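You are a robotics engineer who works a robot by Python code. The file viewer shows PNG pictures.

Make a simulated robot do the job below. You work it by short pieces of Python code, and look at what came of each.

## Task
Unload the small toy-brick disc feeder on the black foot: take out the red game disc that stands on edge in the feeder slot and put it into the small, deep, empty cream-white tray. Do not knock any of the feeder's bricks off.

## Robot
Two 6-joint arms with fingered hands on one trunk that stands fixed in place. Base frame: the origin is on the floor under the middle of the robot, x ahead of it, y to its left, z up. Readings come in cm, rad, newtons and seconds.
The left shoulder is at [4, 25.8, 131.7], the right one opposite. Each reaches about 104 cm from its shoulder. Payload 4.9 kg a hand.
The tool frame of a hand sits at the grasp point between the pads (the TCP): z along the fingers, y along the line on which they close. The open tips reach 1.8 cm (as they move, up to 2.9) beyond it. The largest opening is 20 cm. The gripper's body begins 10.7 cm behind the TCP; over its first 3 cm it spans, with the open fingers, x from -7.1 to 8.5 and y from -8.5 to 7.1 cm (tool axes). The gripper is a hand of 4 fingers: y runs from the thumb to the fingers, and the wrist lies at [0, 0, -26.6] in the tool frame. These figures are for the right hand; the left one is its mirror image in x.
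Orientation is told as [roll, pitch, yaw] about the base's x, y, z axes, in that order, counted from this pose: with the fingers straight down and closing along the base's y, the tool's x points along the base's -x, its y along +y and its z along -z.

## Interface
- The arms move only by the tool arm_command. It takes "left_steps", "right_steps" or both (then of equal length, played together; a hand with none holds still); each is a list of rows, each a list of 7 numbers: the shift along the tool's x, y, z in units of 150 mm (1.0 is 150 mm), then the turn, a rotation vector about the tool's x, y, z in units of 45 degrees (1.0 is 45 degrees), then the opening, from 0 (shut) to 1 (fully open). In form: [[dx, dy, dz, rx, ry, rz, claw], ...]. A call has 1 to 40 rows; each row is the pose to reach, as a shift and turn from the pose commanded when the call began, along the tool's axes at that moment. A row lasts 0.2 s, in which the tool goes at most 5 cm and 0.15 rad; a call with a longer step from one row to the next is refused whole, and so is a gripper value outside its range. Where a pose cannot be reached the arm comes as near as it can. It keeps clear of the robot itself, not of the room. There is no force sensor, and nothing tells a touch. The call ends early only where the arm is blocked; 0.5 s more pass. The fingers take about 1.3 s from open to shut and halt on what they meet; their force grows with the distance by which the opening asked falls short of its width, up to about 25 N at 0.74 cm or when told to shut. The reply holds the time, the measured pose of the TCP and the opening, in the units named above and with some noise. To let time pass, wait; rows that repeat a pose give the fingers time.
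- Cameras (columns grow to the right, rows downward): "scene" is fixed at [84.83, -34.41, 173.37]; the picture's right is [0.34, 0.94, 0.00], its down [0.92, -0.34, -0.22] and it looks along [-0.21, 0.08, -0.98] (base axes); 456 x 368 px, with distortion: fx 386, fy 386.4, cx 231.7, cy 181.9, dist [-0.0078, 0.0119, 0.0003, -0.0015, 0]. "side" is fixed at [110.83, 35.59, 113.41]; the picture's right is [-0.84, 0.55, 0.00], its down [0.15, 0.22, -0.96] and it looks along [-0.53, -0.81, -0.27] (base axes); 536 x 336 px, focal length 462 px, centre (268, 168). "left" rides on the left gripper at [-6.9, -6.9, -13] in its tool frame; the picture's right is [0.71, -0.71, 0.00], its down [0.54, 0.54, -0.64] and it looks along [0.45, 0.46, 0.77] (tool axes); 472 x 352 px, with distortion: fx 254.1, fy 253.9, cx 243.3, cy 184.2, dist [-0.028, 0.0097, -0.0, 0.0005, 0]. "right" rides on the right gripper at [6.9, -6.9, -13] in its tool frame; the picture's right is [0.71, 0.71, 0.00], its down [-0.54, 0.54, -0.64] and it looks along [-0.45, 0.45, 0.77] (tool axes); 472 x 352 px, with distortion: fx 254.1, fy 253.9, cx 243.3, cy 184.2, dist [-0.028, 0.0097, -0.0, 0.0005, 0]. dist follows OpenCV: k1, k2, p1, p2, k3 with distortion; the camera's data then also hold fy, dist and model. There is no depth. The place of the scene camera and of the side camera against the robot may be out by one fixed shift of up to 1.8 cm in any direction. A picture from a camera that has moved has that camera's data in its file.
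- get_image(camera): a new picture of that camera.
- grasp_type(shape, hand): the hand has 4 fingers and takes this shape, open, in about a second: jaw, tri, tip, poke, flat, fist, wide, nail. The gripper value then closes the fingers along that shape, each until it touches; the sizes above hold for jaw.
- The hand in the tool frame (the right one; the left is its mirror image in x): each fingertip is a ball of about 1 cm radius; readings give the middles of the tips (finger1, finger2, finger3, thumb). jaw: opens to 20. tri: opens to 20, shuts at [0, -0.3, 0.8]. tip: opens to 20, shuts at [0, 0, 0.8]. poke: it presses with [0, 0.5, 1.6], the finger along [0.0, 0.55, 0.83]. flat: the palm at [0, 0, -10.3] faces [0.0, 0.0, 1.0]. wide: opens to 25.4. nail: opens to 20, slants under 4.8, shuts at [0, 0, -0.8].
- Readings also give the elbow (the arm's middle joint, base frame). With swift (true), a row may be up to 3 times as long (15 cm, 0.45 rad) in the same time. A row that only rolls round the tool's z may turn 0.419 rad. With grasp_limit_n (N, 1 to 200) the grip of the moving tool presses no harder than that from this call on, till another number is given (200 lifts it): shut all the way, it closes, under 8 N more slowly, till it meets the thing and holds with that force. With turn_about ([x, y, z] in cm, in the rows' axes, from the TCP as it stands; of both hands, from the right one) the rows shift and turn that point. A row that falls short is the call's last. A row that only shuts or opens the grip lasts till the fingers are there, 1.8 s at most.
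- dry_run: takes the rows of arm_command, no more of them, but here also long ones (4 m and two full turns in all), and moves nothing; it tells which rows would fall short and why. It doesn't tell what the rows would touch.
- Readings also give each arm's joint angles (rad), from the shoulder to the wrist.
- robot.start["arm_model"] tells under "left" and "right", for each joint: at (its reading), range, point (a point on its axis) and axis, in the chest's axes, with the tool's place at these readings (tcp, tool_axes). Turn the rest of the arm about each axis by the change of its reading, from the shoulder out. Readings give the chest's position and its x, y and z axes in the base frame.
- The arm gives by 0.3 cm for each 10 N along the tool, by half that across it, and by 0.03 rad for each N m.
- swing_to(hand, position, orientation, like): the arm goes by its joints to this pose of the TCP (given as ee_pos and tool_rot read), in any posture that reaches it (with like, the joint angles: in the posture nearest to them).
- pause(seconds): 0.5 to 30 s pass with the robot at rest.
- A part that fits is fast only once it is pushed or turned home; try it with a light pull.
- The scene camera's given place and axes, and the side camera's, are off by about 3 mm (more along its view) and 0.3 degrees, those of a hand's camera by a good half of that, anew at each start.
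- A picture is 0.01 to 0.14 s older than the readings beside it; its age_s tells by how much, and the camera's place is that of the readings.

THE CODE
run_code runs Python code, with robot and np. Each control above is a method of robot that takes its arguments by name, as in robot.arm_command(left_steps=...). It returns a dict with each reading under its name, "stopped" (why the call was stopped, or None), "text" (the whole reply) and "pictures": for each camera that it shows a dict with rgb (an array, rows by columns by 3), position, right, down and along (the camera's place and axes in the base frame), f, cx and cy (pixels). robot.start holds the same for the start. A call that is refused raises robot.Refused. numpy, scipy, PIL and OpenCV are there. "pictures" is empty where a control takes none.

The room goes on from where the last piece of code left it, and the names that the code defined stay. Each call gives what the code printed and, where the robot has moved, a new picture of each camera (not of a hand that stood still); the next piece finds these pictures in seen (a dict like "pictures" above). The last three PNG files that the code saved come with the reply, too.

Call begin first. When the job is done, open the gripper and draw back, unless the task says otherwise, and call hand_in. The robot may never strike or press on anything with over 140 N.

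Request:
begin()

```text
The code runs in /workdir/runs/start0.
time: 0.0
left_ee_pos: [73.73, -0.45, 105.68]
left_tool_rot: [-0.001, 0.0, -0.376]
left_width: 19.97
left_shape: jaw
left_fingertips: [[-11.0, -0.06, 0.76], [0.02, 10.97, 0.74], [11.06, 0.04, 0.85], [0.04, -10.97, 0.76]]
left_joint angles: [1.185, -0.387, 0.0, 0.716, 0.82, -2.485, 2.477]
left_elbow: [37.14, 11.63, 121.54]
right_ee_pos: [48.63, -55.47, 108.24]
right_tool_rot: [0.001, 0.001, -0.375]
right_width: 19.99
right_shape: jaw
right_fingertips: [[10.75, 0.0, 0.81], [0.03, 10.87, 0.81], [-10.94, 0.0, 0.77], [-0.01, -11.08, 0.78]]
right_joint angles: [-0.225, 1.983, 0.0, 1.78, -1.649, 1.506, 1.709]
right_elbow: [10.56, -59.95, 145.67]
chest position: [-0.05, 0.09, 131.63]
chest axes: [[1.0, 0.0, 0.0], [0.0, 1.0, 0.0], [0.0, 0.0, 1.0]]
at 0 s; pictures: scene, right, left, side
```

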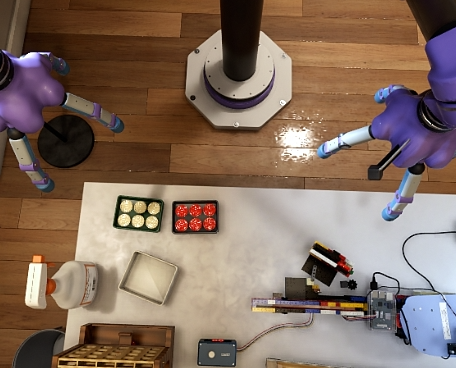

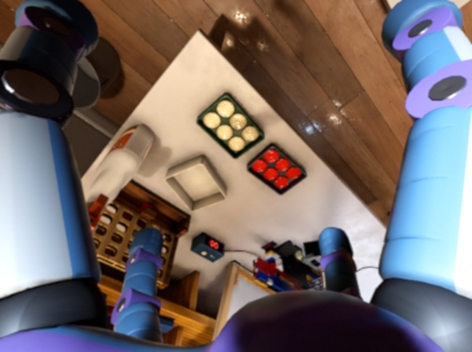

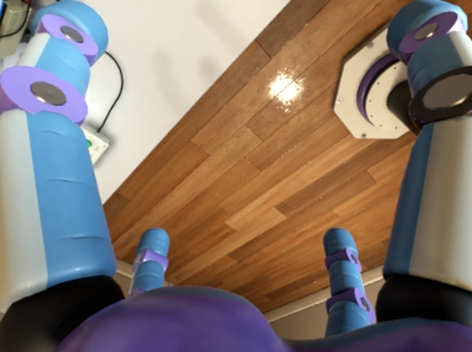

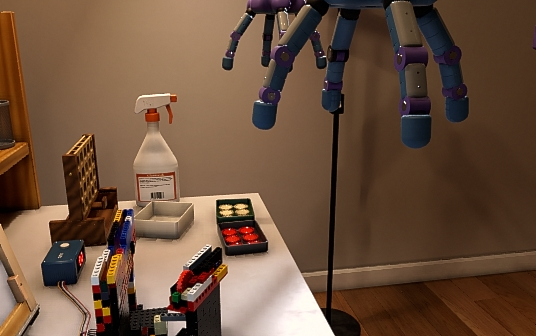

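```python
from PIL import Image
import cv2
print(robot.start.keys())
P=robot.start['pictures']
for k,v in P.items():
    print(k,{a:(b if a!='rgb' else b.shape) for a,b in v.items()})
def crop(p,box,s,name):
    im=Image.fromarray(p['rgb']).crop(box)
    im=im.resize((im.width*s,im.height*s),Image.BICUBIC); im.save(name)
crop(P['scene'],(240,210,420,350),6,'a.png')
crop(P['side'],(70,190,290,336),5,'b.png')
crop(P['scene'],(90,180,260,330),5,'c.png')
print(robot.start['arm_model'])
```

```text
dict_keys(['stopped', 'text', 'time', 'left_ee_pos', 'left_tool_rot', 'left_width', 'left_shape', 'left_fingertips', 'left_joint angles', 'left_elbow', 'right_ee_pos', 'right_tool_rot', 'right_width', 'right_shape', 'right_fingertips', 'right_joint angles', 'right_elbow', 'chest position', 'chest axes', 'pictures', 'arm_model'])
scene {'position': array([ 84.83, -34.41, 173.37]), 'right': array([0.345 , 0.9386, 0.    ]), 'down': array([ 0.9157, -0.3365, -0.2196]), 'along': array([-0.2061,  0.0757, -0.9756]), 'f': 386.0, 'cx': 231.7, 'cy': 181.9, 'fy': 386.4, 'dist': array([-0.0078,  0.0119,  0.0003, -0.0015,  0.    ]), 'model': 'radial', 'age_s': 0.031, 'rgb': (368, 456, 3)}
right {'position': array([ 39.86, -59.24, 121.22]), 'right': array([-3.997e-01,  9.166e-01, -1.000e-04]), 'down': array([0.7019, 0.3063, 0.6431]), 'along': array([ 0.5895,  0.257 , -0.7658]), 'f': 254.1, 'cx': 243.3, 'cy': 184.2, 'fy': 253.9, 'dist': array([-0.028 ,  0.0097, -0.    ,  0.0005,  0.    ]), 'model': 'radial', 'age_s': 0.043, 'rgb': (352, 472, 3)}
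left {'position': array([ 77.59,  -9.48, 118.58]), 'right': array([-9.173e-01, -3.982e-01, -5.000e-04]), 'down': array([-0.3049,  0.7017,  0.6439]), 'along': array([-0.256 ,  0.5908, -0.7651]), 'f': 254.1, 'cx': 243.3, 'cy': 184.2, 'fy': 253.9, 'dist': array([-0.028 ,  0.0097, -0.    ,  0.0005,  0.    ]), 'model': 'radial', 'age_s': 0.025, 'rgb': (352, 472, 3)}
side {'position': array([110.83,  35.59, 113.41]), 'right': array([-0.8377,  0.5462,  0.    ]), 'down': array([ 0.1453,  0.2229, -0.964 ]), 'along': array([-0.5265, -0.8075, -0.2661]), 'f': 461.6, 'cx': 268.0, 'cy': 168.0, 'age_s': 0.029, 'rgb': (336, 536, 3)}
{'left': {'at': [1.18455, -0.38799, 0.0, 0.71489, 0.81978, -2.48483, 2.4768], 'range': [[-1.15192, 2.96706], [-0.40143, 2.56563], [0.0, 0.0], [0.03491, 2.51327], [-2.86234, 2.86234], [-2.86234, 2.86234], [-3.00197, 3.00197]], 'point': [[4.0, 18.16, 0.0], [4.0, 25.81, 0.0], [13.6, 21.57, -3.9], [37.23, 11.69, -9.98], [49.53, 7.24, -8.64], [73.73, -0.49, 0.66], [73.73, -0.48, -4.84]], 'axis': [[0.0, -1.0, 0.0], [0.3768, 0.0, 0.9263], [0.0, 0.0, 0.0], [-0.3505, -0.9257, 0.1425], [-0.8945, 0.2857, -0.3439], [-0.8302, -0.2471, 0.4997], [-0.0004, -0.0005, 1.0]], 'slides': [False, False, False, False, False, False, False], 'tcp': [73.74, -0.47, -25.91], 'tool_axes': [[-0.9303, 0.3669, -0.0002], [0.3669, 0.9303, 0.0007], [0.0004, 0.0005, -1.0]]}, 'right': {'at': [-0.22445, 1.98269, 0.0, 1.77989, -1.64951, 1.50587, 1.70833], 'range': [[-1.15192, 2.96706], [-0.40143, 2.56563], [0.0, 0.0], [0.03491, 2.51327], [-2.86234, 2.86234], [-2.86234, 2.86234], [-3.00197, 3.00197]], 'point': [[4.0, -18.17, 0.0], [4.0, -25.81, 0.0], [5.0, -36.07, 4.37], [10.52, -60.01, 13.84], [23.38, -60.52, 11.13], [48.68, -55.38, 3.05], [48.68, -55.38, -2.45]], 'axis': [[0.0, -1.0, 0.0], [-0.9749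, 0.0, 0.2226], [0.0, 0.0, 0.0], [0.204, 0.4004, 0.8933], [0.9352, 0.1901, -0.2988], [0.204, 0.8416, -0.5001], [0.0, 0.0001, -1.0]], 'slides': [False, False, False, False, False, False, False], 'tcp': [48.68, -55.38, -23.52], 'tool_axes': [[-0.9304, 0.3665, 0.0], [0.3665, 0.9304, 0.0001], [0.0, 0.0001, -1.0]]}}
at 0 s; pictures: a.png, b.png, c.png
```

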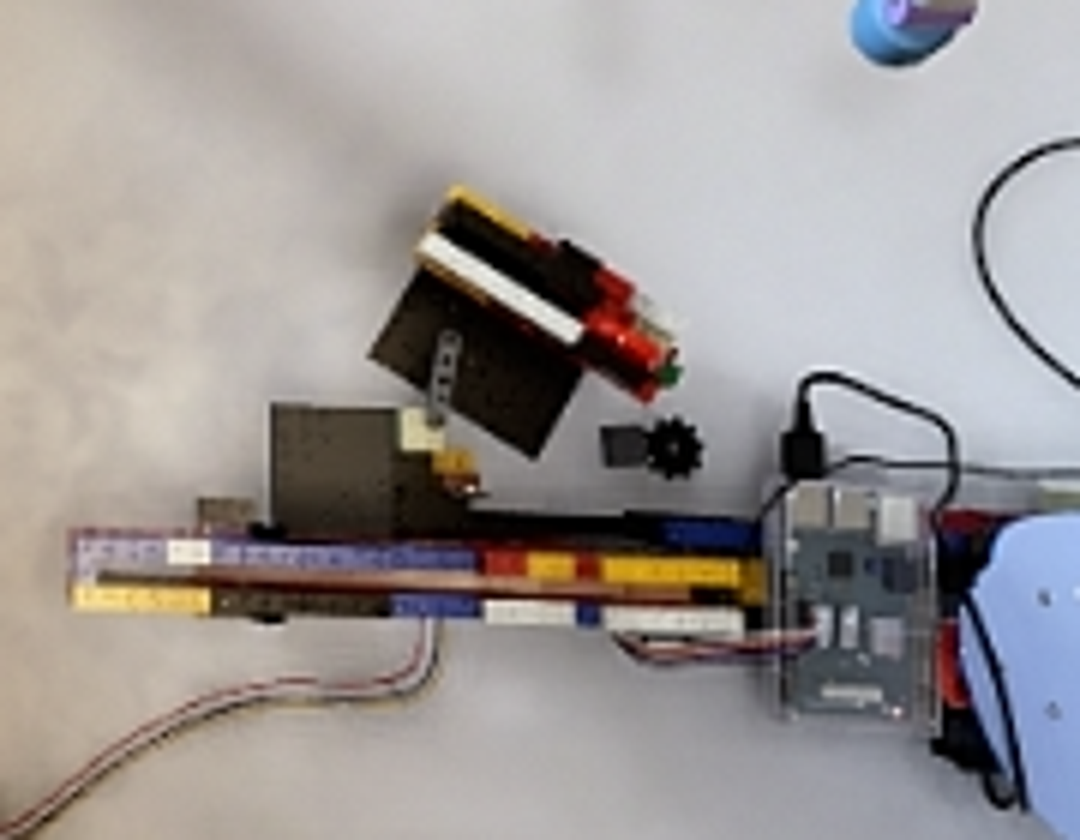

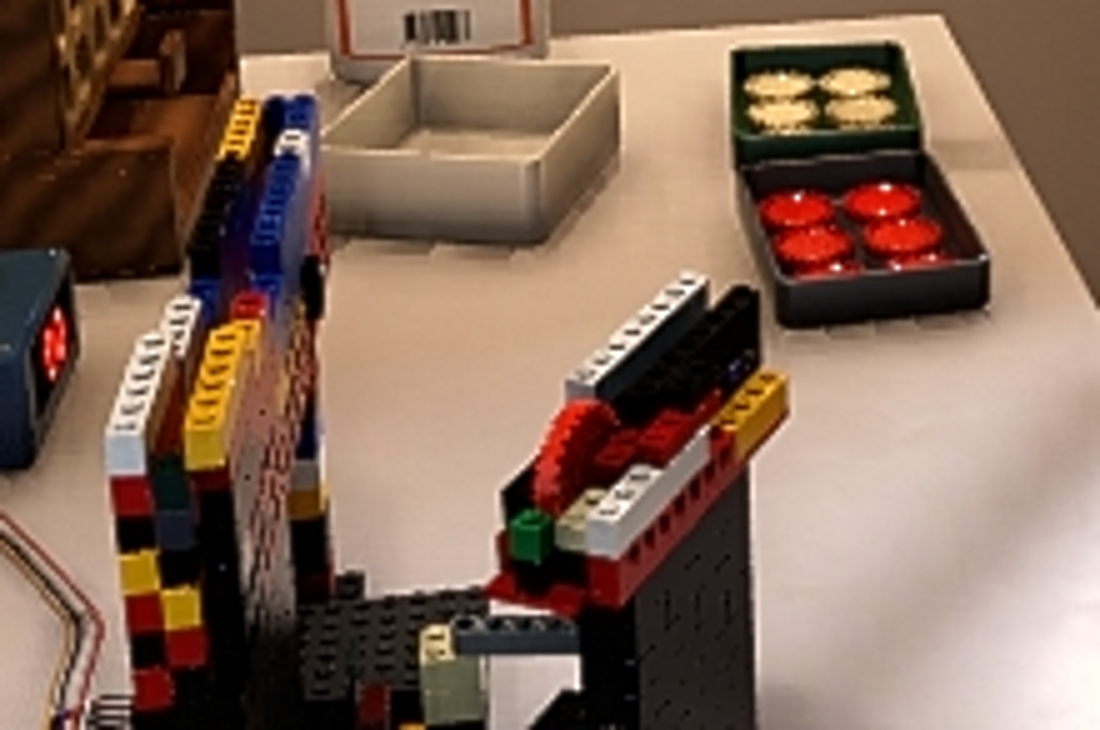

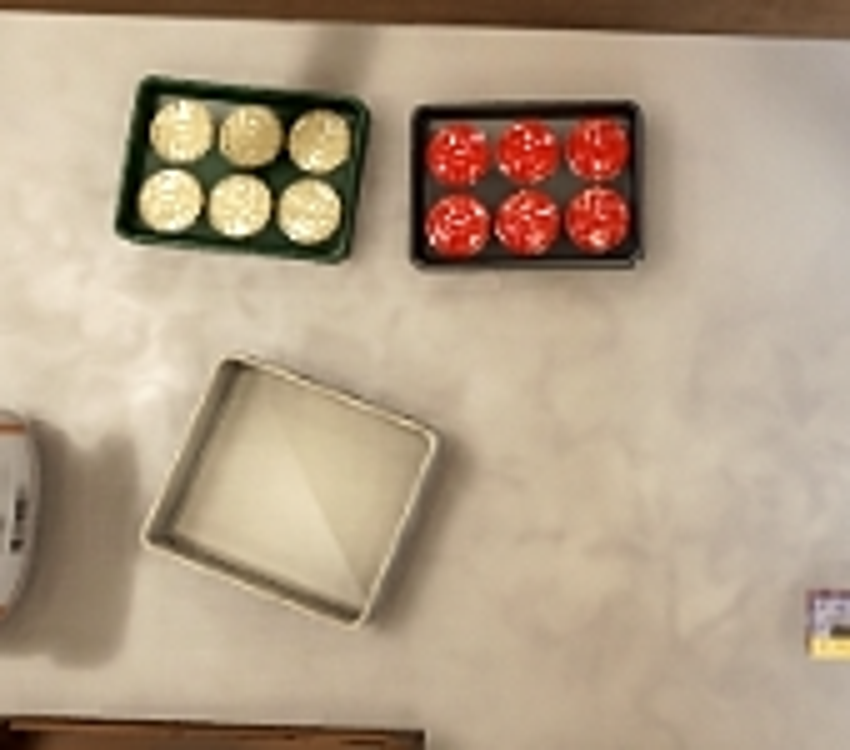

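```python
from scipy.spatial.transform import Rotation as Rot
np.set_printoptions(precision=2,suppress=True)
def ray(p,u,v):
    K=np.array([[p['f'],0,p['cx']],[0,p.get('fy',p['f']),p['cy']],[0,0,1.]])
    d=np.array(p.get('dist',np.zeros(5)),float)
    x,y=cv2.undistortPoints(np.array([[[u,v]]],float),K,d)[0,0]
    r=x*p['right']+y*p['down']+p['along']
    return np.array(p['position'],float),r/np.linalg.norm(r)
def proj(p,X):
    X=np.atleast_2d(np.array(X,float))-p['position']
    c=np.stack([X@p['right'],X@p['down'],X@p['along']],1)
    K=np.array([[p['f'],0,p['cx']],[0,p.get('fy',p['f']),p['cy']],[0,0,1.]])
    d=np.array(p.get('dist',np.zeros(5)),float)
    return cv2.projectPoints(c,np.zeros(3),np.zeros(3),K,d)[0][:,0]
def tri(*obs):
    A=np.zeros((3,3));b=np.zeros(3);rs=[]
    for p,u,v in obs:
        o,r=ray(p,u,v);M=np.eye(3)-np.outer(r,r);A+=M;b+=M@o;rs.append((o,M))
    X=np.linalg.solve(A,b)
    return X,[round(float(np.linalg.norm(M@(X-o))),2) for o,M in rs]
def onz(p,u,v,z):
    o,r=ray(p,u,v);return o+r*(z-o[2])/r[2]
sc,sd=P['scene'],P['side']
def A(u,v):return (sc,240+(u+.5)/6-.5,210+(v+.5)/6-.5)
def B(u,v):return (sd,70+(u+.5)/5-.5,190+(v+.5)/5-.5)
def C(u,v):return (sc,90+(u+.5)/5-.5,180+(v+.5)/5-.5)
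print('disc',tri(A(620,335),B(575,410)))
print('green',tri(A(668,372),B(532,515)))
print('white hi',tri(A(428,243),B(695,275)))
print('white lo',tri(A(578,335),B(582,380)))
print('yellow hi',tri(A(455,192),B(775,372)))
print('tray',tri(C(440,435),B(535,160)),tri(C(228,353),B(615,65)),tri(C(145,540),B(410,55)))
print('table corner',tri((sc,84,182),B(940,15)))
print('blk tray',tri(C(640,100),B(988,260)),tri(C(643,265),B(778,280)))
```

```text
disc (array([ 92.35, -11.22,  87.07]), [0.23, 0.23])
green (array([94.23, -9.68, 85.65]), [0.32, 0.32])
white hi (array([ 86.77, -16.47,  87.08]), [0.34, 0.34])
white lo (array([ 91.71, -12.61,  87.06]), [0.35, 0.35])
yellow hi (array([ 85.49, -14.32,  84.79]), [0.28, 0.28])
tray (array([ 79.55, -46.27,  78.68]), [0.33, 0.33]) (array([ 72.35, -54.64,  78.75]), [0.33, 0.33]) (array([ 79.42, -60.92,  78.75]), [0.25, 0.25])
table corner (array([ 50.33, -62.89,  74.72]), [0.37, 0.37])
blk tray (array([ 67.34, -31.76,  76.84]), [0.21, 0.21]) (array([ 75.08, -34.37,  76.96]), [0.38, 0.38])
at 0 s; pictures: none, as the robot has not moved
```

```python
R0=np.diag([-1.,1,-1])
def RofE(e): return Rot.from_euler('xyz',e).as_matrix()@R0
def EofR(R): return Rot.from_matrix(R@R0).as_euler('xyz')
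last=robot.start
def show(r,h='right'):
    print('t',r['time'],'stopped',r['stopped'],h,'pos',r[h+'_ee_pos'],'rot',r[h+'_tool_rot'],'w',r[h+'_width'],r[h+'_shape']); print('   tips',r[h+'_fingertips'],'q',r[h+'_joint angles'],'elbow',r[h+'_elbow'])
for shp in ['tip','nail']:
    r=robot.grasp_type(shape=shp,hand='right');show(r)
    for c in [0.5,0.25,0.15,0.1,0.04,0.0]:
        r=robot.arm_command(right_steps=[[0,0,0,0,0,0,c]]*2);print(c,r['right_width'],r['right_fingertips'])
last=r
print(r['text'])
```

```text
t 0.9 stopped None right pos [48.63, -55.47, 108.24] rot [0.001, 0.001, -0.375] w 19.99 tip
   tips [[13.95, 0.02, -0.79], [0.03, 10.87, 0.81], [-14.01, 0.01, -0.75], [-0.01, -11.08, 0.78]] q [-0.225, 1.983, 0.0, 1.78, -1.649, 1.506, 1.709] elbow [10.56, -59.95, 145.67]
0.5 9.86 [[13.91, 0.02, -0.68], [0.03, 5.87, 0.78], [-13.9, -0.02, -0.72], [0.04, -5.96, 0.77]]
0.25 4.98 [[14.41, 0.06, -1.08], [0.05, 3.16, 0.65], [-14.42, -0.03, -1.13], [0.01, -3.3, 0.69]]
0.15 2.93 [[14.43, -0.03, -1.15], [0.05, 2.31, 0.64], [-14.38, -0.04, -1.24], [0.02, -2.42, 0.81]]
0.1 2.08 [[13.51, 0.02, -0.41], [-0.02, 0.59, -0.01], [-13.57, -0.02, -0.37], [0.04, -0.99, 0.25]]
0.04 0.75 [[14.64, -0.01, -1.22], [-0.07, 1.34, 0.77], [-14.59, -0.01, -1.29], [0.05, -1.23, 0.78]]
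0.0 0.01 [[13.46, 0.04, -0.36], [0.03, 0.75, 0.79], [-13.48, 0.01, -0.41], [0.01, -0.56, 0.66]]
t 10.9 stopped None right pos [48.63, -55.47, 108.23] rot [0.001, 0.001, -0.375] w 18.66 nail
   tips [[14.51, -0.03, -1.26], [0.02, 10.05, 1.14], [-14.52, 0.03, -1.35], [0.02, -10.53, 0.98]] q [-0.225, 1.983, 0.0, 1.78, -1.649, 1.506, 1.709] elbow [10.56, -59.95, 145.67]
0.5 9.98 [[14.61, -0.06, -1.34], [0.0, 5.91, 0.79], [-14.61, 0.03, -1.37], [-0.01, -5.93, 0.89]]
0.25 5.03 [[14.32, 0.02, -1.08], [0.02, 3.55, -0.59], [-14.38, 0.01, -0.96], [-0.02, -3.36, -0.56]]
0.15 3.02 [[14.41, 0.0, -1.27], [-0.04, 2.24, -0.9], [-14.5, -0.01, -1.27], [0.0, -2.5, -0.91]]
0.1 1.99 [[14.62, 0.08, -1.29], [0.01, 1.89, -0.83], [-14.57, -0.01, -1.3], [-0.01, -1.99, -0.8]]
0.04 0.81 [[14.44, 0.04, -1.16], [0.03, 1.39, -0.75], [-14.48, -0.02, -1.18], [0.06, -1.45, -0.87]]
0.0 0.01 [[13.15, -0.03, -0.17], [-0.05, 0.76, -0.89], [-13.2, -0.03, -0.11], [-0.03, -0.64, -0.95]]
time: 20.3
left_ee_pos: [73.73, -0.45, 105.68]
left_tool_rot: [-0.001, 0.0, -0.376]
left_width: 19.97
left_shape: jaw
left_fingertips: [[-11.0, -0.06, 0.76], [0.02, 10.97, 0.74], [11.06, 0.04, 0.85], [0.04, -10.97, 0.76]]
left_joint angles: [1.185, -0.387, 0.0, 0.716, 0.82, -2.485, 2.477]
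left_elbow: [37.14, 11.63, 121.54]
right_ee_pos: [48.63, -55.47, 108.23]
right_tool_rot: [0.001, 0.001, -0.375]
right_width: 0.01
right_shape: nail
right_fingertips: [[13.15, -0.03, -0.17], [-0.05, 0.76, -0.89], [-13.2, -0.03, -0.11], [-0.03, -0.64, -0.95]]
right_joint angles: [-0.225, 1.983, 0.0, 1.78, -1.649, 1.506, 1.709]
right_elbow: [10.56, -59.95, 145.67]
right joints allow a turn about the tool's z of: [1.222, -4.712]
chest position: [-0.05, 0.09, 131.63]
chest axes: [[1.0, 0.0, 0.0], [0.0, 1.0, 0.0], [0.0, 0.0, 1.0]]
at 20 s; pictures: scene, right, side
```

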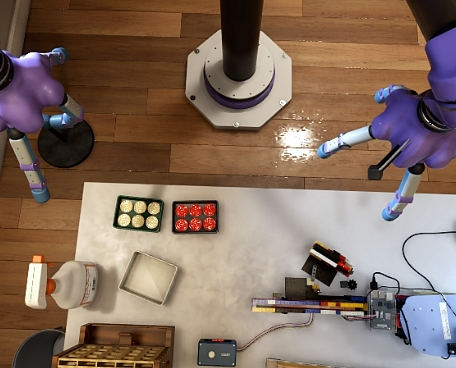

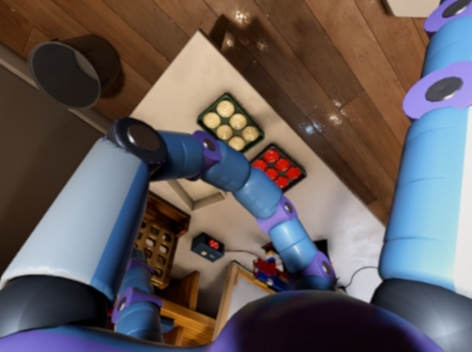

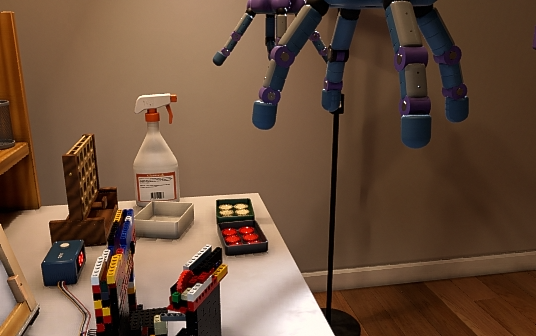

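```python
from scipy.optimize import least_squares
AM=robot.start['arm_model'];CH=np.array([0,0,131.7])
def fk(h,q,pts=False):
    m=AM[h];R=np.eye(3);t=np.zeros(3);J=[]
    for i in range(7):
        p=np.array(m['point'][i]);a=np.array(m['axis'][i],float)
        J.append(R@p+t+CH)
        if np.linalg.norm(a)<.5:continue
        Ri=Rot.from_rotvec(a/np.linalg.norm(a)*(q[i]-m['at'][i])).as_matrix()
        t=t+R@(p-Ri@p);R=R@Ri
    out=(R@np.array(m['tcp'])+t+CH,R@np.array(m['tool_axes']).T)
    return out+(J,) if pts else out
def ik(h,pos,R,q0=None,n=1):
    m=AM[h];idx=[0,1,3,4,5,6];rg=np.array(m['range'])[idx];res=[]
    for k in range(n):
        x0=np.array(q0 if q0 is not None else m['at'])[idx] if k==0 else np.random.uniform(rg[:,0],rg[:,1])
        x0=np.clip(x0,rg[:,0]+1e-3,rg[:,1]-1e-3)
        def f(x):
            q=np.zeros(7);q[idx]=x;p,Rq=fk(h,q)
            return np.r_[p-pos,30*Rot.from_matrix(Rq@R.T).as_rotvec()]
        s=least_squares(f,x0,bounds=(rg[:,0],rg[:,1]),max_nfev=60)
        q=np.zeros(7);q[idx]=s.x;res.append((np.linalg.norm(s.fun),q))
    res.sort(key=lambda a:a[0]);return res
def Rdir(az,el,roll=0):
    # fingers point at azimuth az, el degrees below horizontal; y horizontal (left) for roll 0
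    az,el=np.radians([az,el])
    z=np.array([np.cos(el)*np.cos(az),np.cos(el)*np.sin(az),-np.sin(el)]);y=np.array([-np.sin(az),np.cos(az),0]);x=np.cross(y,z)
    return np.stack([x,y,z],1)@Rot.from_euler('z',roll,degrees=True).as_matrix()
D=np.array([92.3,-11.2,86.8])
for h in ['right','left']:
    S=np.array([4,-25.8 if h=='right' else 25.8,131.7])
    for az in [-50,-20,10,25,38]:
        print(h,az,[(el,round(np.linalg.norm(D-26.6*Rdir(az,el)[:,2]-S),1)) for el in [20,30,40,45,50,60,70]])
    J=fk(h,AM[h]['at'],True)[2];print(np.linalg.norm(J[3]-J[1]),np.linalg.norm(J[5]-J[3]))
    q=np.array(AM[h]['at']);q[3]=0.035;J=fk(h,q,True)[2];print('max',np.linalg.norm(J[5]-J[1]))
```

```text
right -50 [(20, np.float64(87.4)), (30, np.float64(86.3)), (40, np.float64(85.7)), (45, np.float64(85.6)), (50, np.float64(85.7)), (60, np.float64(86.3)), (70, np.float64(87.5))]
right -20 [(20, np.float64(77.6)), (30, np.float64(77.1)), (40, np.float64(77.6)), (45, np.float64(78.2)), (50, np.float64(79.0)), (60, np.float64(81.2)), (70, np.float64(84.1))]
right 10 [(20, np.float64(73.8)), (30, np.float64(73.6)), (40, np.float64(74.5)), (45, np.float64(75.4)), (50, np.float64(76.4)), (60, np.float64(79.3)), (70, np.float64(82.8))]
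right 25 [(20, np.float64(74.9)), (30, np.float64(74.6)), (40, np.float64(75.4)), (45, np.float64(76.2)), (50, np.float64(77.2)), (60, np.float64(79.8)), (70, np.float64(83.2))]
right 38 [(20, np.float64(77.4)), (30, np.float64(76.9)), (40, np.float64(77.4)), (45, np.float64(78.0)), (50, np.float64(78.8)), (60, np.float64(81.1)), (70, np.float64(84.0))]
37.465931190883275 39.92551314635792
max 77.21610207165946
left -50 [(20, np.float64(82.6)), (30, np.float64(82.3)), (40, np.float64(83.0)), (45, np.float64(83.7)), (50, np.float64(84.6)), (60, np.float64(86.9)), (70, np.float64(90.0))]
left -20 [(20, np.float64(79.3)), (30, np.float64(79.3)), (40, np.float64(80.4)), (45, np.float64(81.3)), (50, np.float64(82.4)), (60, np.float64(85.3)), (70, np.float64(88.9))]
left 10 [(20, np.float64(83.9)), (30, np.float64(83.6)), (40, np.float64(84.1)), (45, np.float64(84.7)), (50, np.float64(85.5)), (60, np.float64(87.6)), (70, np.float64(90.4))]
left 25 [(20, np.float64(88.6)), (30, np.float64(87.9)), (40, np.float64(87.9)), (45, np.float64(88.2)), (50, np.float64(88.6)), (60, np.float64(90.0)), (70, np.float64(92.1))]
left 38 [(20, np.float64(93.4)), (30, np.float64(92.4)), (40, np.float64(91.9)), (45, np.float64(91.9)), (50, np.float64(92.0)), (60, np.float64(92.6)), (70, np.float64(93.8))]
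37.45941403706149 39.92257506724736
max 77.20668257955312
at 20 s; pictures: none, as the robot has not moved
```

```python
def pose(h,r=None):
    r=r or last
    return np.array(r[h+'_ee_pos'],float),RofE(r[h+'_tool_rot'])
claw={'left':1.0,'right':0.0}
def rows_to(h,wps,c=None,step=2.5,rstep=0.1,start=None):
    p0,Ra=start or pose(h);rows=[];pp,Rp=p0,Ra
    c=claw[h] if c is None else c
    for p,R in wps:
        p=np.array(p,float);rv=Rot.from_matrix(Rp.T@R).as_rotvec()
        n=max(1,int(np.ceil(max(np.linalg.norm(p-pp)/step,np.linalg.norm(rv)/rstep))))
        for k in range(1,n+1):
            pk=pp+(p-pp)*k/n;Rk=Rp@Rot.from_rotvec(rv*k/n).as_matrix()
            rows.append(list(Ra.T@(pk-p0)/15)+list(Rot.from_matrix(Ra.T@Rk).as_rotvec()/(np.pi/4))+[c])
        pp,Rp=p,R
    return [[float(x) for x in r] for r in rows]
def dry(h,wps,**k):
    r=robot.dry_run(**{h+'_steps':rows_to(h,wps,**k)});print(r['text'])
def move(h,wps,c=None,step=2.5,rstep=0.1,quiet=False,**kw):
    global last
    rows=rows_to(h,wps,c,step,rstep)
    assert len(rows)<=40,len(rows)
    if c is not None: claw[h]=c
    last=robot.arm_command(**{h+'_steps':rows},**kw)
    if not quiet: show(last,h)
    return last
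CAM={'left':(np.array([-6.9,-6.9,-13]),np.array([[.7071,-.7071,0],[.4549,.4549,.7656]])),'right':(np.array([6.9,-6.9,-13]),np.array([[.7071,.7071,0],[-.4549,.4549,.7656]]))}
def campose(h,Cp,T,flip=False,spin=0):
    al=np.array(T,float)-Cp;al/=np.linalg.norm(al)
    ri=np.cross(al,[0,0,1.]);ri/=np.linalg.norm(ri)
    if flip:ri=-ri
    ri=Rot.from_rotvec(al*np.radians(spin)).apply(ri)
    W=np.stack([ri,np.cross(al,ri),al],1)
    c,(r,a)=CAM[h];a=a/np.linalg.norm(a);r=r/np.linalg.norm(r)
    R=W@np.stack([r,np.cross(a,r),a],1).T
    return np.array(Cp)-R@c,R
def sph(az,el):
    az,el=np.radians([az,el]);return np.array([np.cos(el)*np.cos(az),np.cos(el)*np.sin(az),np.sin(el)])
tipsopen=np.array([[11,0,.8],[0,11,.8],[-11,0,.8],[0,-11,.8]])
T=np.array([91,-12.3,85.5])
for flip in [False,True]:
  for el in [30,45]:
    p,R=campose('left',T+28*sph(128,el),T,flip)
    print(flip,el,p,R[:,2],'tips',(p+tipsopen@R.T).round(0).tolist())
    for e,q in ik('left',p,R,n=6)[:3]:print('   ',round(e,2),q)
```

```text
False 30 [85.   -4.62 92.16] [ 0.61 -0.78  0.17] tips [[80.0, -11.0, 85.0], [92.0, -2.0, 85.0], [91.0, 1.0, 100.0], [79.0, -9.0, 100.0]]
    1.38 [ 0.89 -0.13  0.    0.17  2.42 -1.14  0.33]
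    1.38 [ 0.89 -0.13  0.    0.17  2.42 -1.14  0.33]
    1.38 [ 0.89 -0.13  0.    0.17  2.42 -1.14  0.33]
False 45 [86.26 -6.24 94.45] [ 0.61 -0.79 -0.09] tips [[80.0, -11.0, 87.0], [92.0, -2.0, 87.0], [93.0, -3.0, 102.0], [81.0, -12.0, 102.0]]
    0.0 [ 0.76 -0.16  0.    0.61 -1.86  0.9  -2.77]
    0.0 [ 0.76 -0.16  0.    0.61  1.76 -0.9   0.84]
    0.0 [ 0.76 -0.16  0.    0.61 -1.86  0.9  -2.77]
True 30 [84.45 -3.92 90.61] [ 0.21 -0.27 -0.94] tips [[95.0, -5.0, 93.0], [83.0, -15.0, 93.0], [74.0, -3.0, 87.0], [86.0, 6.0, 87.0]]
    1.95 [ 1.26 -0.29  0.    0.17  0.5  -1.33 -1.09]
    1.95 [ 1.26 -0.29  0.    0.17  0.5  -1.33 -1.09]
    1.99 [ 1.23 -0.29  0.    0.24  2.86  1.37  1.3 ]
True 45 [85.49 -5.24 93.19] [ 0.05 -0.07 -1.  ] tips [[96.0, -7.0, 93.0], [84.0, -16.0, 93.0], [75.0, -4.0, 92.0], [87.0, 6.0, 92.0]]
    6.64 [ 1.32 -0.35  0.    0.17  2.65  1.53  1.34]
    6.65 [ 1.32 -0.35  0.    0.17  0.41 -1.53 -0.91]
    18.07 [ 1.29 -0.19  0.    0.03 -2.86  1.16  1.04]
at 20 s; pictures: none, as the robot has not moved
```

```python
p0,Ra=pose('left')
p,R=campose('left',T+35*sph(132,32),T,True)
print(p,R[:,2],(p+tipsopen@R.T).round(0).tolist(),ik('left',p,R,n=4)[0])
print('rel',Rot.from_matrix(Ra.T@R).as_rotvec())
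Rz=lambda a:Rot.from_euler('z',a).as_matrix()
wps=[(p0,Ra@Rz(1.45)),(p0,Ra@Rz(2.9))]
dry('left',wps+[(p,R)],rstep=0.14)
```

```text
[80.03 -0.12 94.69] [ 0.21 -0.23 -0.95] [[91.0, -1.0, 96.0], [79.0, -11.0, 96.0], [69.0, -0.0, 92.0], [81.0, 10.0, 92.0]] (np.float64(2.888311527643128e-14), array([ 1.01, -0.29,  0.  ,  0.74,  0.6 , -1.83, -0.82]))
rel [-0.36 -0.26  2.79]
every row is in reach
left fingertips at the last pose, as now bent (base frame): [[69.5, 0.0, 91.6], [79.4, -11.0, 96.4], [90.9, -0.6, 96.4], [81.0, 10.4, 91.6]]
at 20 s; pictures: scene, side
```

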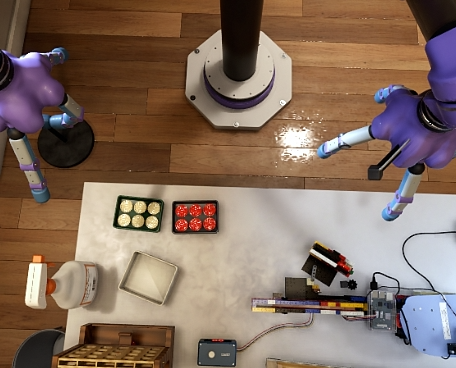

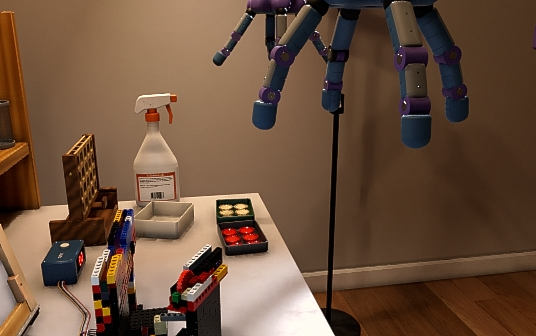

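```python
move('left',wps+[(p,R)],rstep=0.14)
def snap(c):
    r=robot.get_image(camera=c);return r['pictures'][c]
def zoom(p,X,half,s,name,flip=False,gamma=1.0):
    u,v=proj(p,X)[0];u0,v0=int(round(u-half)),int(round(v-half))
    a=np.array(Image.fromarray(p['rgb']).crop((u0,v0,u0+2*half,v0+2*half)).resize((2*half*s,2*half*s),Image.BICUBIC))
    a=(255*(a/255.)**gamma).astype(np.uint8)
    if flip:a=a[::-1,::-1]
    Image.fromarray(a).save(name)
    n=2*half*s
    def f(x,y):
        if flip:x,y=n-1-x,n-1-y
        return (p,u0+(x+.5)/s-.5,v0+(y+.5)/s-.5)
    return f
L1=snap('left');fL1=zoom(L1,T,70,7,'a.png',True,0.75)
```

```text
t 26.4 stopped None left pos [80.24, -0.13, 94.87] rot [0.219, 0.22, 3.113] w 19.98 jaw
   tips [[-11.0, -0.06, 0.76], [0.02, 10.97, 0.74], [11.06, 0.04, 0.85], [0.04, -10.97, 0.76]] q [1.021, -0.291, 0.0, 0.724, 0.592, -1.822, -0.819] elbow [36.16, 15.15, 115.76]
at 26 s; pictures: scene, left, side, a.png
```

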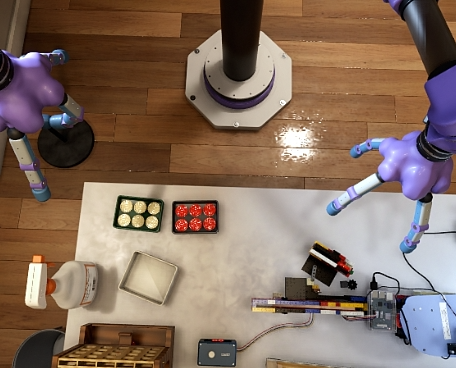

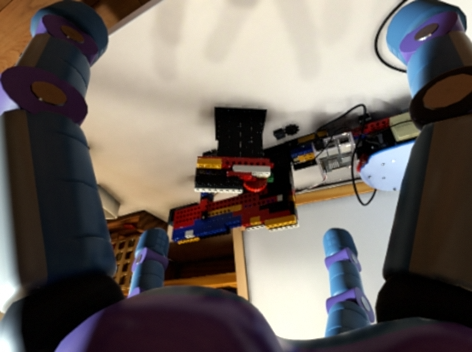

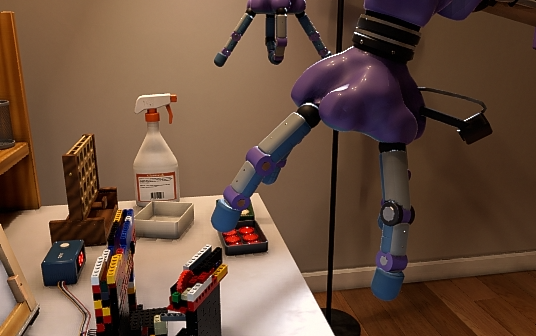

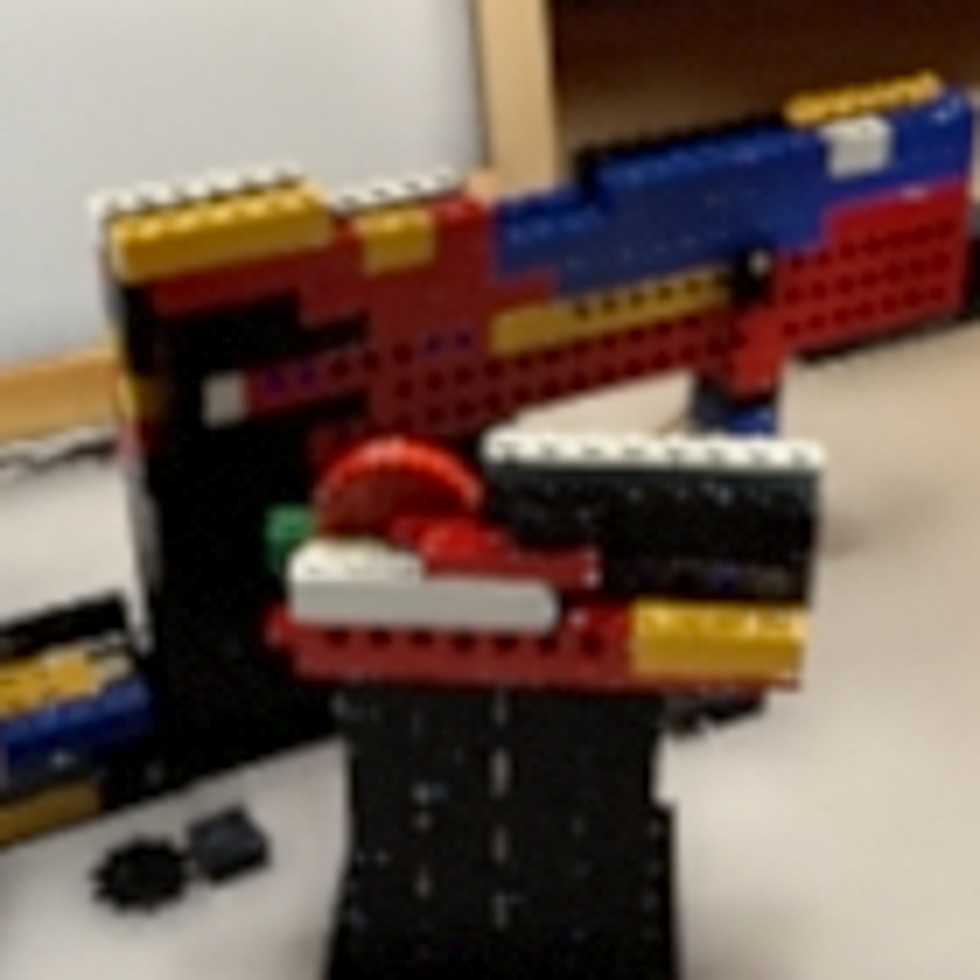

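```python
for roll in [0,180]:
  for az,el,off in [(38,35,[0,0,0]),(35,42,[0,0,0]),(38,45,[-6,-4.7,10])]:
    R=Rdir(az,el,roll);p=D-0.8*R[:,2]+off
    print(roll,az,el,off,'cam',p+R@CAM['right'][0])
    seenq=[]
    for e,q in ik('right',p,R,n=10):
        if e<3 and not any(np.abs(q-s).max()<.1 for s in seenq): seenq.append(q);print('    ',round(e,2),q)
print(tri(fL1(395,450),B(575,410)),tri(fL1(395,450),A(620,335)))
print('white hi',tri(fL1(815,448),B(695,275),A(428,243)))
print('white lo',tri(fL1(492,442),B(582,380),A(578,335)))
print('yellow',tri(fL1(800,615),B(775,372),A(455,192)))
print('green',tri(fL1(288,517),B(532,515),A(668,372)))
```

```text
0 38 35 [0, 0, 0] cam [ 84.52 -26.03  89.06]
     0.0 [ 0.93 -0.01  0.    0.48 -2.56  0.87  0.26]
     0.0 [ 0.93 -0.01  0.    0.48  1.04 -0.87 -2.42]
0 35 42 [0, 0, 0] cam [ 84.07 -25.38  90.91]
     0.0 [ 0.97 -0.04  0.    0.48  0.83 -0.93 -2.19]
     0.0 [ 0.97 -0.04  0.    0.48 -2.81  0.93  0.47]
0 38 45 [-6, -4.7, 10] cam [ 79.01 -30.35 101.68]
     0.0 [ 0.76  0.03  0.    1.12  0.95 -1.5  -1.82]
180 38 35 [0, 0, 0] cam [ 82.26 -10.29 100.37]
     0.0 [ 0.93 -0.01  0.    0.48 -2.56  0.87 -2.88]
     0.0 [ 0.93 -0.01  0.    0.48  1.04 -0.87  0.72]
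     2.25 [ 1.14  0.01  0.    0.03 -2.16  0.74  3.  ]
180 35 42 [0, 0, 0] cam [ 83.72  -8.78 101.16]
     0.0 [ 0.97 -0.04  0.    0.48 -2.81  0.93 -2.67]
     0.0 [ 0.97 -0.04  0.    0.48  0.83 -0.93  0.96]
     0.66 [ 1.2  -0.04  0.    0.03 -2.59  0.74 -2.82]
180 38 45 [-6, -4.7, 10] cam [ 78.21 -13.47 111.44]
     0.0 [ 0.76  0.03  0.    1.12  0.95 -1.5   1.33]
(array([ 92.1 , -10.93,  86.85]), [0.3, 0.3]) (array([ 92.56, -11.15,  86.25]), [0.1, 0.1])
white hi (array([ 86.58, -16.53,  86.68]), [0.42, 0.37, 0.52])
white lo (array([ 91.53, -12.68,  86.62]), [0.46, 0.4, 0.54])
yellow (array([ 85.28, -14.38,  84.44]), [0.39, 0.29, 0.46])
green (array([94.11, -9.68, 85.22]), [0.43, 0.41, 0.47])
at 26 s; pictures: none, as the robot has not moved
```

```python
pl,Rl=pose('left')
move('left',[(pl+[-9,12,4],Rl)])
last=robot.grasp_type(shape='jaw',hand='right')
pr,Rr=pose('right')
move('right',[(pr+[2,12,5],Rr)],c=0.1)
Rs=Rdir(30,45,180);ps=np.array([70,-30,112.])
sol=ik('right',ps,Rs,q0=[0.76,0.03,0,1.12,0.95,-1.5,1.33]);print(sol)
```

```text
t 28.3 stopped None left pos [70.96, 11.92, 98.77] rot [0.217, 0.223, 3.117] w 19.98 jaw
   tips [[-11.0, -0.06, 0.76], [0.02, 10.97, 0.74], [11.06, 0.04, 0.85], [0.04, -10.97, 0.76]] q [0.695, -0.175, 0.0, 1.438, 1.018, -2.447, -0.548] elbow [30.02, 19.09, 105.4]
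t 31.0 stopped None right pos [50.64, -43.36, 113.23] rot [-0.001, 0.001, -0.375] w 8.58 jaw
   tips [[4.83, -0.01, 0.77], [0.04, 4.81, 0.83], [-4.77, -0.03, 0.77], [0.0, -5.89, 0.77]] q [-0.305, 2.461, 0.0, 1.892, -1.11, 1.206, 1.85] elbow [15.9, -49.26, 158.66]
[(np.float64(7.280030878933532e-11), array([ 0.53,  0.48,  0.  ,  1.85,  1.46, -1.94,  1.96]))]
at 31 s; pictures: scene, right, left, side
```

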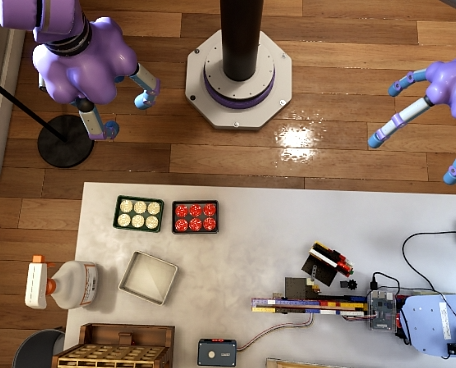

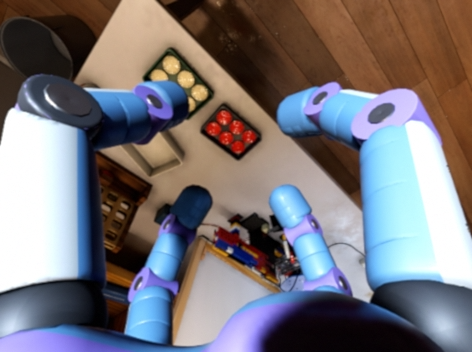

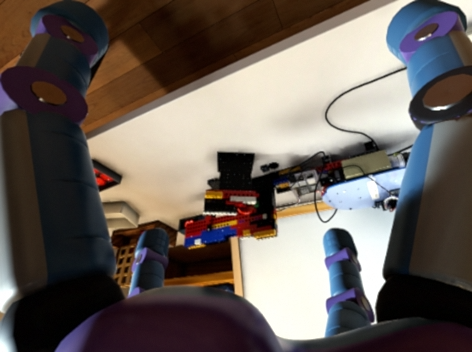

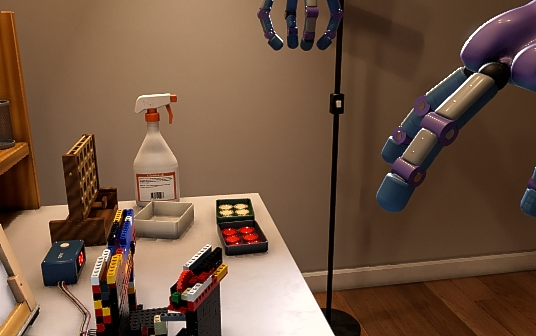

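```python
q0=np.array(last['right_joint angles']);q1=sol[0][1]
for s in np.linspace(0,1,9):
    p_,R_,J=fk('right',q0+(q1-q0)*s,True);print(round(s,2),p_,'z',R_[:,2],'wrist',J[5],'elbow',J[3])
try:
    last=robot.swing_to(hand='right',position=ps.tolist(),orientation=EofR(Rs).tolist(),like=q1.tolist());show(last)
except robot.Refused as e: print('refused',e)
```

```text
0.0 [ 50.59 -43.36 113.16] z [-0. -0. -1.] wrist [ 50.63 -43.35 139.73] elbow [ 15.84 -49.29 158.39]
0.12 [ 59.33 -37.89 117.81] z [ 0.4   0.39 -0.83] wrist [ 48.61 -48.27 139.79] elbow [ 11.66 -55.68 152.97]
0.25 [ 66.96 -38.38 127.29] z [ 0.75  0.51 -0.42] wrist [ 47.   -51.87 138.49] elbow [  8.64 -60.25 145.7 ]
0.38 [ 71.31 -45.43 135.12] z [ 0.95  0.32 -0.04] wrist [ 46.16 -53.92 136.26] elbow [  7.23 -62.72 137.23]
0.5 [ 72.76 -54.57 135.93] z [ 1.   -0.01  0.09] wrist [ 46.29 -54.28 133.65] elbow [  7.67 -62.95 128.39]
0.62 [ 73.11 -59.32 129.38] z [ 0.97 -0.24 -0.07] wrist [ 47.4  -52.88 131.28] elbow [  9.94 -60.91 120.02]
0.75 [ 73.3  -55.65 119.98] z [ 0.9  -0.22 -0.37] wrist [ 49.28 -49.81 129.73] elbow [ 13.74 -56.73 112.92]
0.88 [ 72.63 -44.41 113.28] z [ 0.79  0.03 -0.61] wrist [ 51.56 -45.23 129.46] elbow [ 18.52 -50.67 107.72]
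1.0 [ 70. -30. 112.] z [ 0.61  0.35 -0.71] wrist [ 53.73 -39.4  130.79] elbow [ 23.6  -43.09 104.85]
refused it found no way there; nothing moved
at 32 s; pictures: scene, right, side
```

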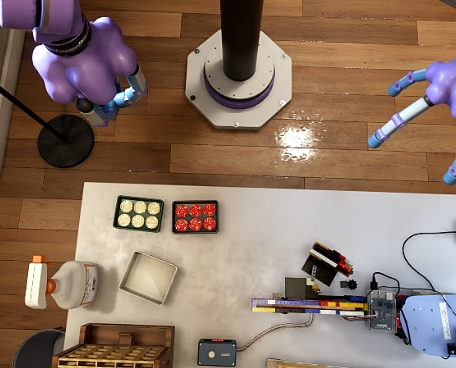

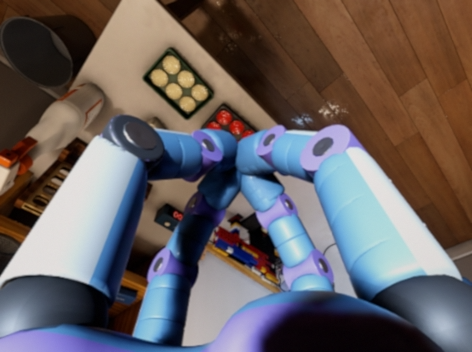

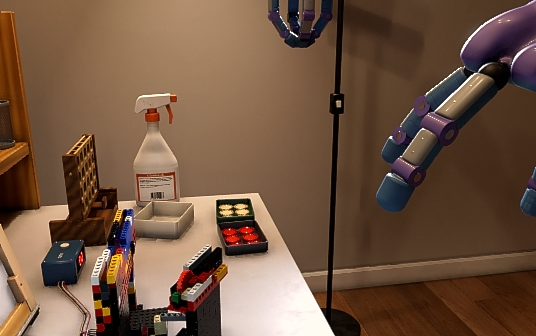

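```python
for s in [0.28,0.62,1.0]:
    q=q0+(q1-q0)*s;p_,R_=fk('right',q)
    try:
        last=robot.swing_to(hand='right',position=p_.tolist(),orientation=EofR(R_).tolist(),like=q.tolist());show(last)
    except robot.Refused as e: print('refused',s,e);break
```

```text
t 34.8 stopped None right pos [68.35, -39.57, 129.57] rot [1.241, -0.149, -0.977] w 2.09 jaw
   tips [[1.88, 0.0, 0.81], [0.01, 1.99, 0.78], [-2.0, 0.05, 0.78], [-0.01, -1.99, 0.75]] q [-0.075, 1.913, 0.0, 1.878, -0.363, 0.33, 1.855] elbow [8.03, -60.82, 143.91]
t 37.2 stopped None right pos [73.13, -59.32, 129.62] rot [1.489, 0.772, -1.87] w 2.09 jaw
   tips [[1.88, 0.0, 0.81], [0.01, 1.99, 0.78], [-2.0, 0.05, 0.78], [-0.01, -1.99, 0.75]] q [-0.227, 1.902, 0.0, 1.869, 0.038, -0.679, 3.011] elbow [9.89, -60.92, 142.89]
refused 1.0 it found no way there; nothing moved
at 37 s; pictures: scene, right, side
```

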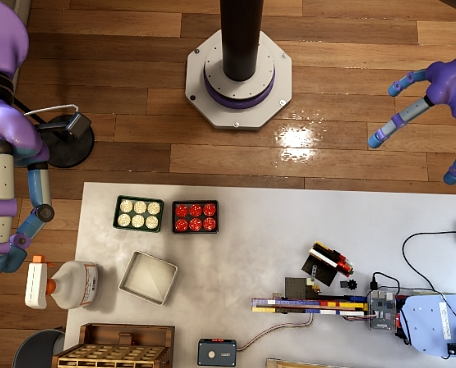

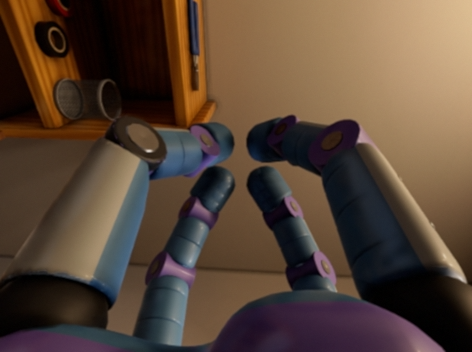

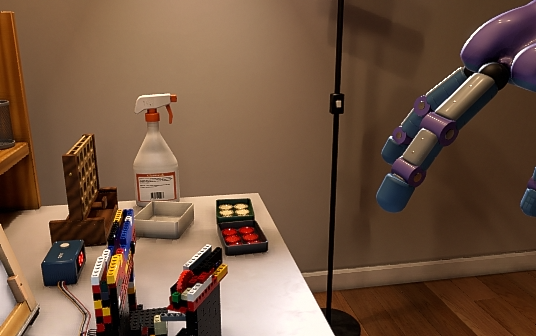

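```python
def jpath(h,qa,qb,n=9):
    pa=fk(h,qa)[0];pb=fk(h,qb)[0];u=(pb-pa)/max(1e-6,np.linalg.norm(pb-pa))
    for s in np.linspace(0,1,n):
        p_,R_,J=fk(h,qa+(qb-qa)*s,True);d=p_-pa;t=np.clip(d@u,0,np.linalg.norm(pb-pa))
        print(round(s,2),p_,'dev',round(np.linalg.norm(d-t*u),1),'z',R_[:,2],'wrist',J[5],'elbow',J[3])
qn=np.array(last['right_joint angles'])
jpath('right',qn,q1)
Rv=Rdir(35,45,180);pv=np.array([82,-21,102.])
q2=ik('right',pv,Rv,q0=q1)[0][1];print(q2)
jpath('right',qn,q2)
print(last['text'])
```

```text
0.0 [ 73.05 -59.35 129.75] dev 0.0 z [ 0.97 -0.24 -0.06] wrist [ 47.29 -53.01 131.29] elbow [  9.92 -61.1  142.79]
0.12 [ 70.75 -65.07 129.  ] dev 6.2 z [ 0.91 -0.4  -0.06] wrist [ 46.5  -54.31 130.5 ] elbow [  8.   -62.69 136.93]
0.25 [ 68.63 -68.53 125.68] dev 11.0 z [ 0.84 -0.52 -0.14] wrist [ 46.25 -54.71 129.43] elbow [  7.24 -63.12 130.69]
0.38 [ 67.35 -68.94 120.75] dev 14.3 z [ 0.78 -0.55 -0.29] wrist [ 46.58 -54.2  128.34] elbow [  7.7  -62.38 124.43]
0.5 [ 67.16 -66.   115.49] dev 16.7 z [ 0.74 -0.5  -0.45] wrist [ 47.48 -52.8  127.5 ] elbow [  9.34 -60.48 118.55]
0.62 [ 67.93 -59.89 111.21] dev 16.7 z [ 0.72 -0.35 -0.6 ] wrist [ 48.83 -50.54 127.14] elbow [ 12.   -57.5  113.39]
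0.75 [ 69.12 -51.23 108.93] dev 13.8 z [ 0.7  -0.14 -0.7 ] wrist [ 50.48 -47.48 127.49] elbow [ 15.48 -53.52 109.25]
0.88 [ 70.04 -40.93 109.19] dev 8.1 z [ 0.67  0.11 -0.73] wrist [ 52.19 -43.73 128.67] elbow [ 19.46 -48.67 106.36]
1.0 [ 70. -30. 112.] dev 0.0 z [ 0.61  0.35 -0.71] wrist [ 53.73 -39.4  130.79] elbow [ 23.6  -43.09 104.85]
[ 0.68  0.12  0.    1.37  1.06 -1.68  1.51]
0.0 [ 73.05 -59.35 129.75] dev 0.0 z [ 0.97 -0.24 -0.06] wrist [ 47.29 -53.01 131.29] elbow [  9.92 -61.1  142.79]
0.12 [ 70.78 -68.33 129.54] dev 9.3 z [ 0.9  -0.43 -0.03] wrist [ 46.84 -56.83 130.24] elbow [  7.71 -62.91 135.36]
0.25 [ 68.62 -74.52 125.28] dev 16.4 z [ 0.81 -0.57 -0.1 ] wrist [ 47.04 -59.25 127.92] elbow [  7.28 -62.89 127.48]
0.38 [ 67.86 -76.6  118.16] dev 21.4 z [ 0.74 -0.63 -0.25] wrist [ 48.26 -59.93 124.81] elbow [  8.66 -61.05 119.86]
0.5 [ 69.13 -73.81 110.01] dev 24.8 z [ 0.69 -0.57 -0.43] wrist [ 50.69 -58.57 121.56] elbow [ 11.66 -57.47 113.2 ]
0.62 [ 72.31 -66.06 102.88] dev 25.8 z [ 0.68 -0.42 -0.6 ] wrist [ 54.23 -55.01 118.91] elbow [ 15.9  -52.34 108.07]
0.75 [ 76.5  -53.89  98.56] dev 22.1 z [ 0.68 -0.17 -0.72] wrist [ 58.51 -49.24 117.56] elbow [ 20.8 -45.9 104.9]
0.88 [ 80.26 -38.38  98.18] dev 13.3 z [ 0.65  0.11 -0.75] wrist [ 62.92 -41.4  118.08] elbow [ 25.7  -38.47 103.91]
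1.0 [ 82. -21. 102.] dev 0.0 z [ 0.58  0.41 -0.71] wrist [ 66.61 -31.78 120.79] elbow [ 29.94 -30.42 105.06]
time: 37.2
left_ee_pos: [70.93, 11.95, 98.77]
left_tool_rot: [0.218, 0.22, 3.116]
left_width: 19.98
left_shape: jaw
left_fingertips: [[-11.0, -0.06, 0.76], [0.02, 10.97, 0.74], [11.06, 0.04, 0.85], [0.04, -10.97, 0.76]]
left_joint angles: [0.696, -0.175, 0.0, 1.436, 1.023, -2.454, -0.543]
left_elbow: [30.01, 19.44, 105.74]
right_ee_pos: [73.13, -59.32, 129.62]
right_tool_rot: [1.489, 0.772, -1.87]
right_width: 2.09
right_shape: jaw
right_fingertips: [[1.88, 0.0, 0.81], [0.01, 1.99, 0.78], [-2.0, 0.05, 0.78], [-0.01, -1.99, 0.75]]
right_joint angles: [-0.227, 1.902, 0.0, 1.869, 0.038, -0.679, 3.011]
right_elbow: [9.89, -60.92, 142.89]
chest position: [-0.05, 0.1, 131.63]
chest axes: [[1.0, 0.0, 0.0], [0.0, 1.0, -0.0001], [0.0, 0.0001, 1.0]]
at 37 s; pictures: none, as the robot has not moved
```

```python
pr,Rr=pose('right')
for sgn in [1,-1]:
    print(sgn,ik('right',pr,Rr@Rz(sgn*0.8),q0=qn)[0])
qt=np.array([0.45,0.8,0,1.85,0.5,-1.1,2.0])
jpath('right',qn,qt)
```

```text
1 (np.float64(9.503665425006999e-14), array([ 0.21,  1.23,  0.  ,  1.87,  0.48, -0.74,  2.72]))
-1 (np.float64(1.0878514731039335e-13), array([-0.24,  1.91,  0.  ,  1.87,  0.03, -0.68,  2.23]))
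0.0 [ 73.05 -59.35 129.75] dev 0.0 z [ 0.97 -0.24 -0.06] wrist [ 47.29 -53.01 131.29] elbow [  9.92 -61.1  142.79]
0.12 [ 71.92 -62.33 130.69] dev 3.3 z [ 0.95 -0.31 -0.02] wrist [ 46.65 -54.13 131.18] elbow [  8.26 -62.44 138.34]
0.25 [ 71.03 -64.51 130.82] dev 5.7 z [ 0.93 -0.37 -0.  ] wrist [ 46.33 -54.71 130.86] elbow [  7.39 -63.07 133.59]
0.38 [ 70.57 -65.75 130.33] dev 6.9 z [ 0.91 -0.41 -0.  ] wrist [ 46.38 -54.75 130.45] elbow [  7.36 -63.01 128.73]
0.5 [ 70.64 -65.95 129.47] dev 7.0 z [ 0.9  -0.44 -0.02] wrist [ 46.8  -54.24 130.09] elbow [  8.16 -62.24 123.98]
0.62 [ 71.3  -65.01 128.51] dev 6.1 z [ 0.89 -0.45 -0.05] wrist [ 47.55 -53.18 129.92] elbow [  9.76 -60.77 119.53]
0.75 [ 72.52 -62.92 127.77] dev 4.1 z [ 0.9  -0.43 -0.09] wrist [ 48.59 -51.6  130.05] elbow [ 12.06 -58.65 115.56]
0.88 [ 74.18 -59.69 127.5 ] dev 2.3 z [ 0.92 -0.38 -0.12] wrist [ 49.83 -49.52 130.6 ] elbow [ 14.95 -55.9  112.25]
1.0 [ 76.09 -55.35 127.97] dev 0.0 z [ 0.94 -0.32 -0.14] wrist [ 51.15 -46.97 131.64] elbow [ 18.26 -52.59 109.71]
at 37 s; pictures: none, as the robot has not moved
```

```python
move('right',[(pr,Rr@Rz(-0.8))],rstep=0.14)
p_,R_=fk('right',qt)
try:
    last=robot.swing_to(hand='right',position=p_.tolist(),orientation=EofR(R_).tolist(),like=qt.tolist());show(last)
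except robot.Refused as e: print('refused',e)
```

```text
t 39.0 stopped None right pos [73.18, -59.32, 129.67] rot [1.506, -0.03, -1.809] w 2.09 jaw
   tips [[1.88, 0.0, 0.81], [0.01, 1.99, 0.78], [-2.0, 0.05, 0.78], [-0.01, -1.99, 0.75]] q [-0.225, 1.906, 0.0, 1.868, 0.049, -0.672, 2.197] elbow [9.97, -60.83, 143.14]
t 46.8 stopped None right pos [76.12, -55.33, 127.89] rot [1.254, 1.114, -2.183] w 2.09 jaw
   tips [[1.88, 0.0, 0.81], [0.01, 1.99, 0.78], [-2.0, 0.05, 0.78], [-0.01, -1.99, 0.75]] q [-0.454, 2.346, 0.0, 1.85, 0.244, -0.841, -2.508] elbow [18.64, -52.9, 153.87]
at 47 s; pictures: scene, right, side
```

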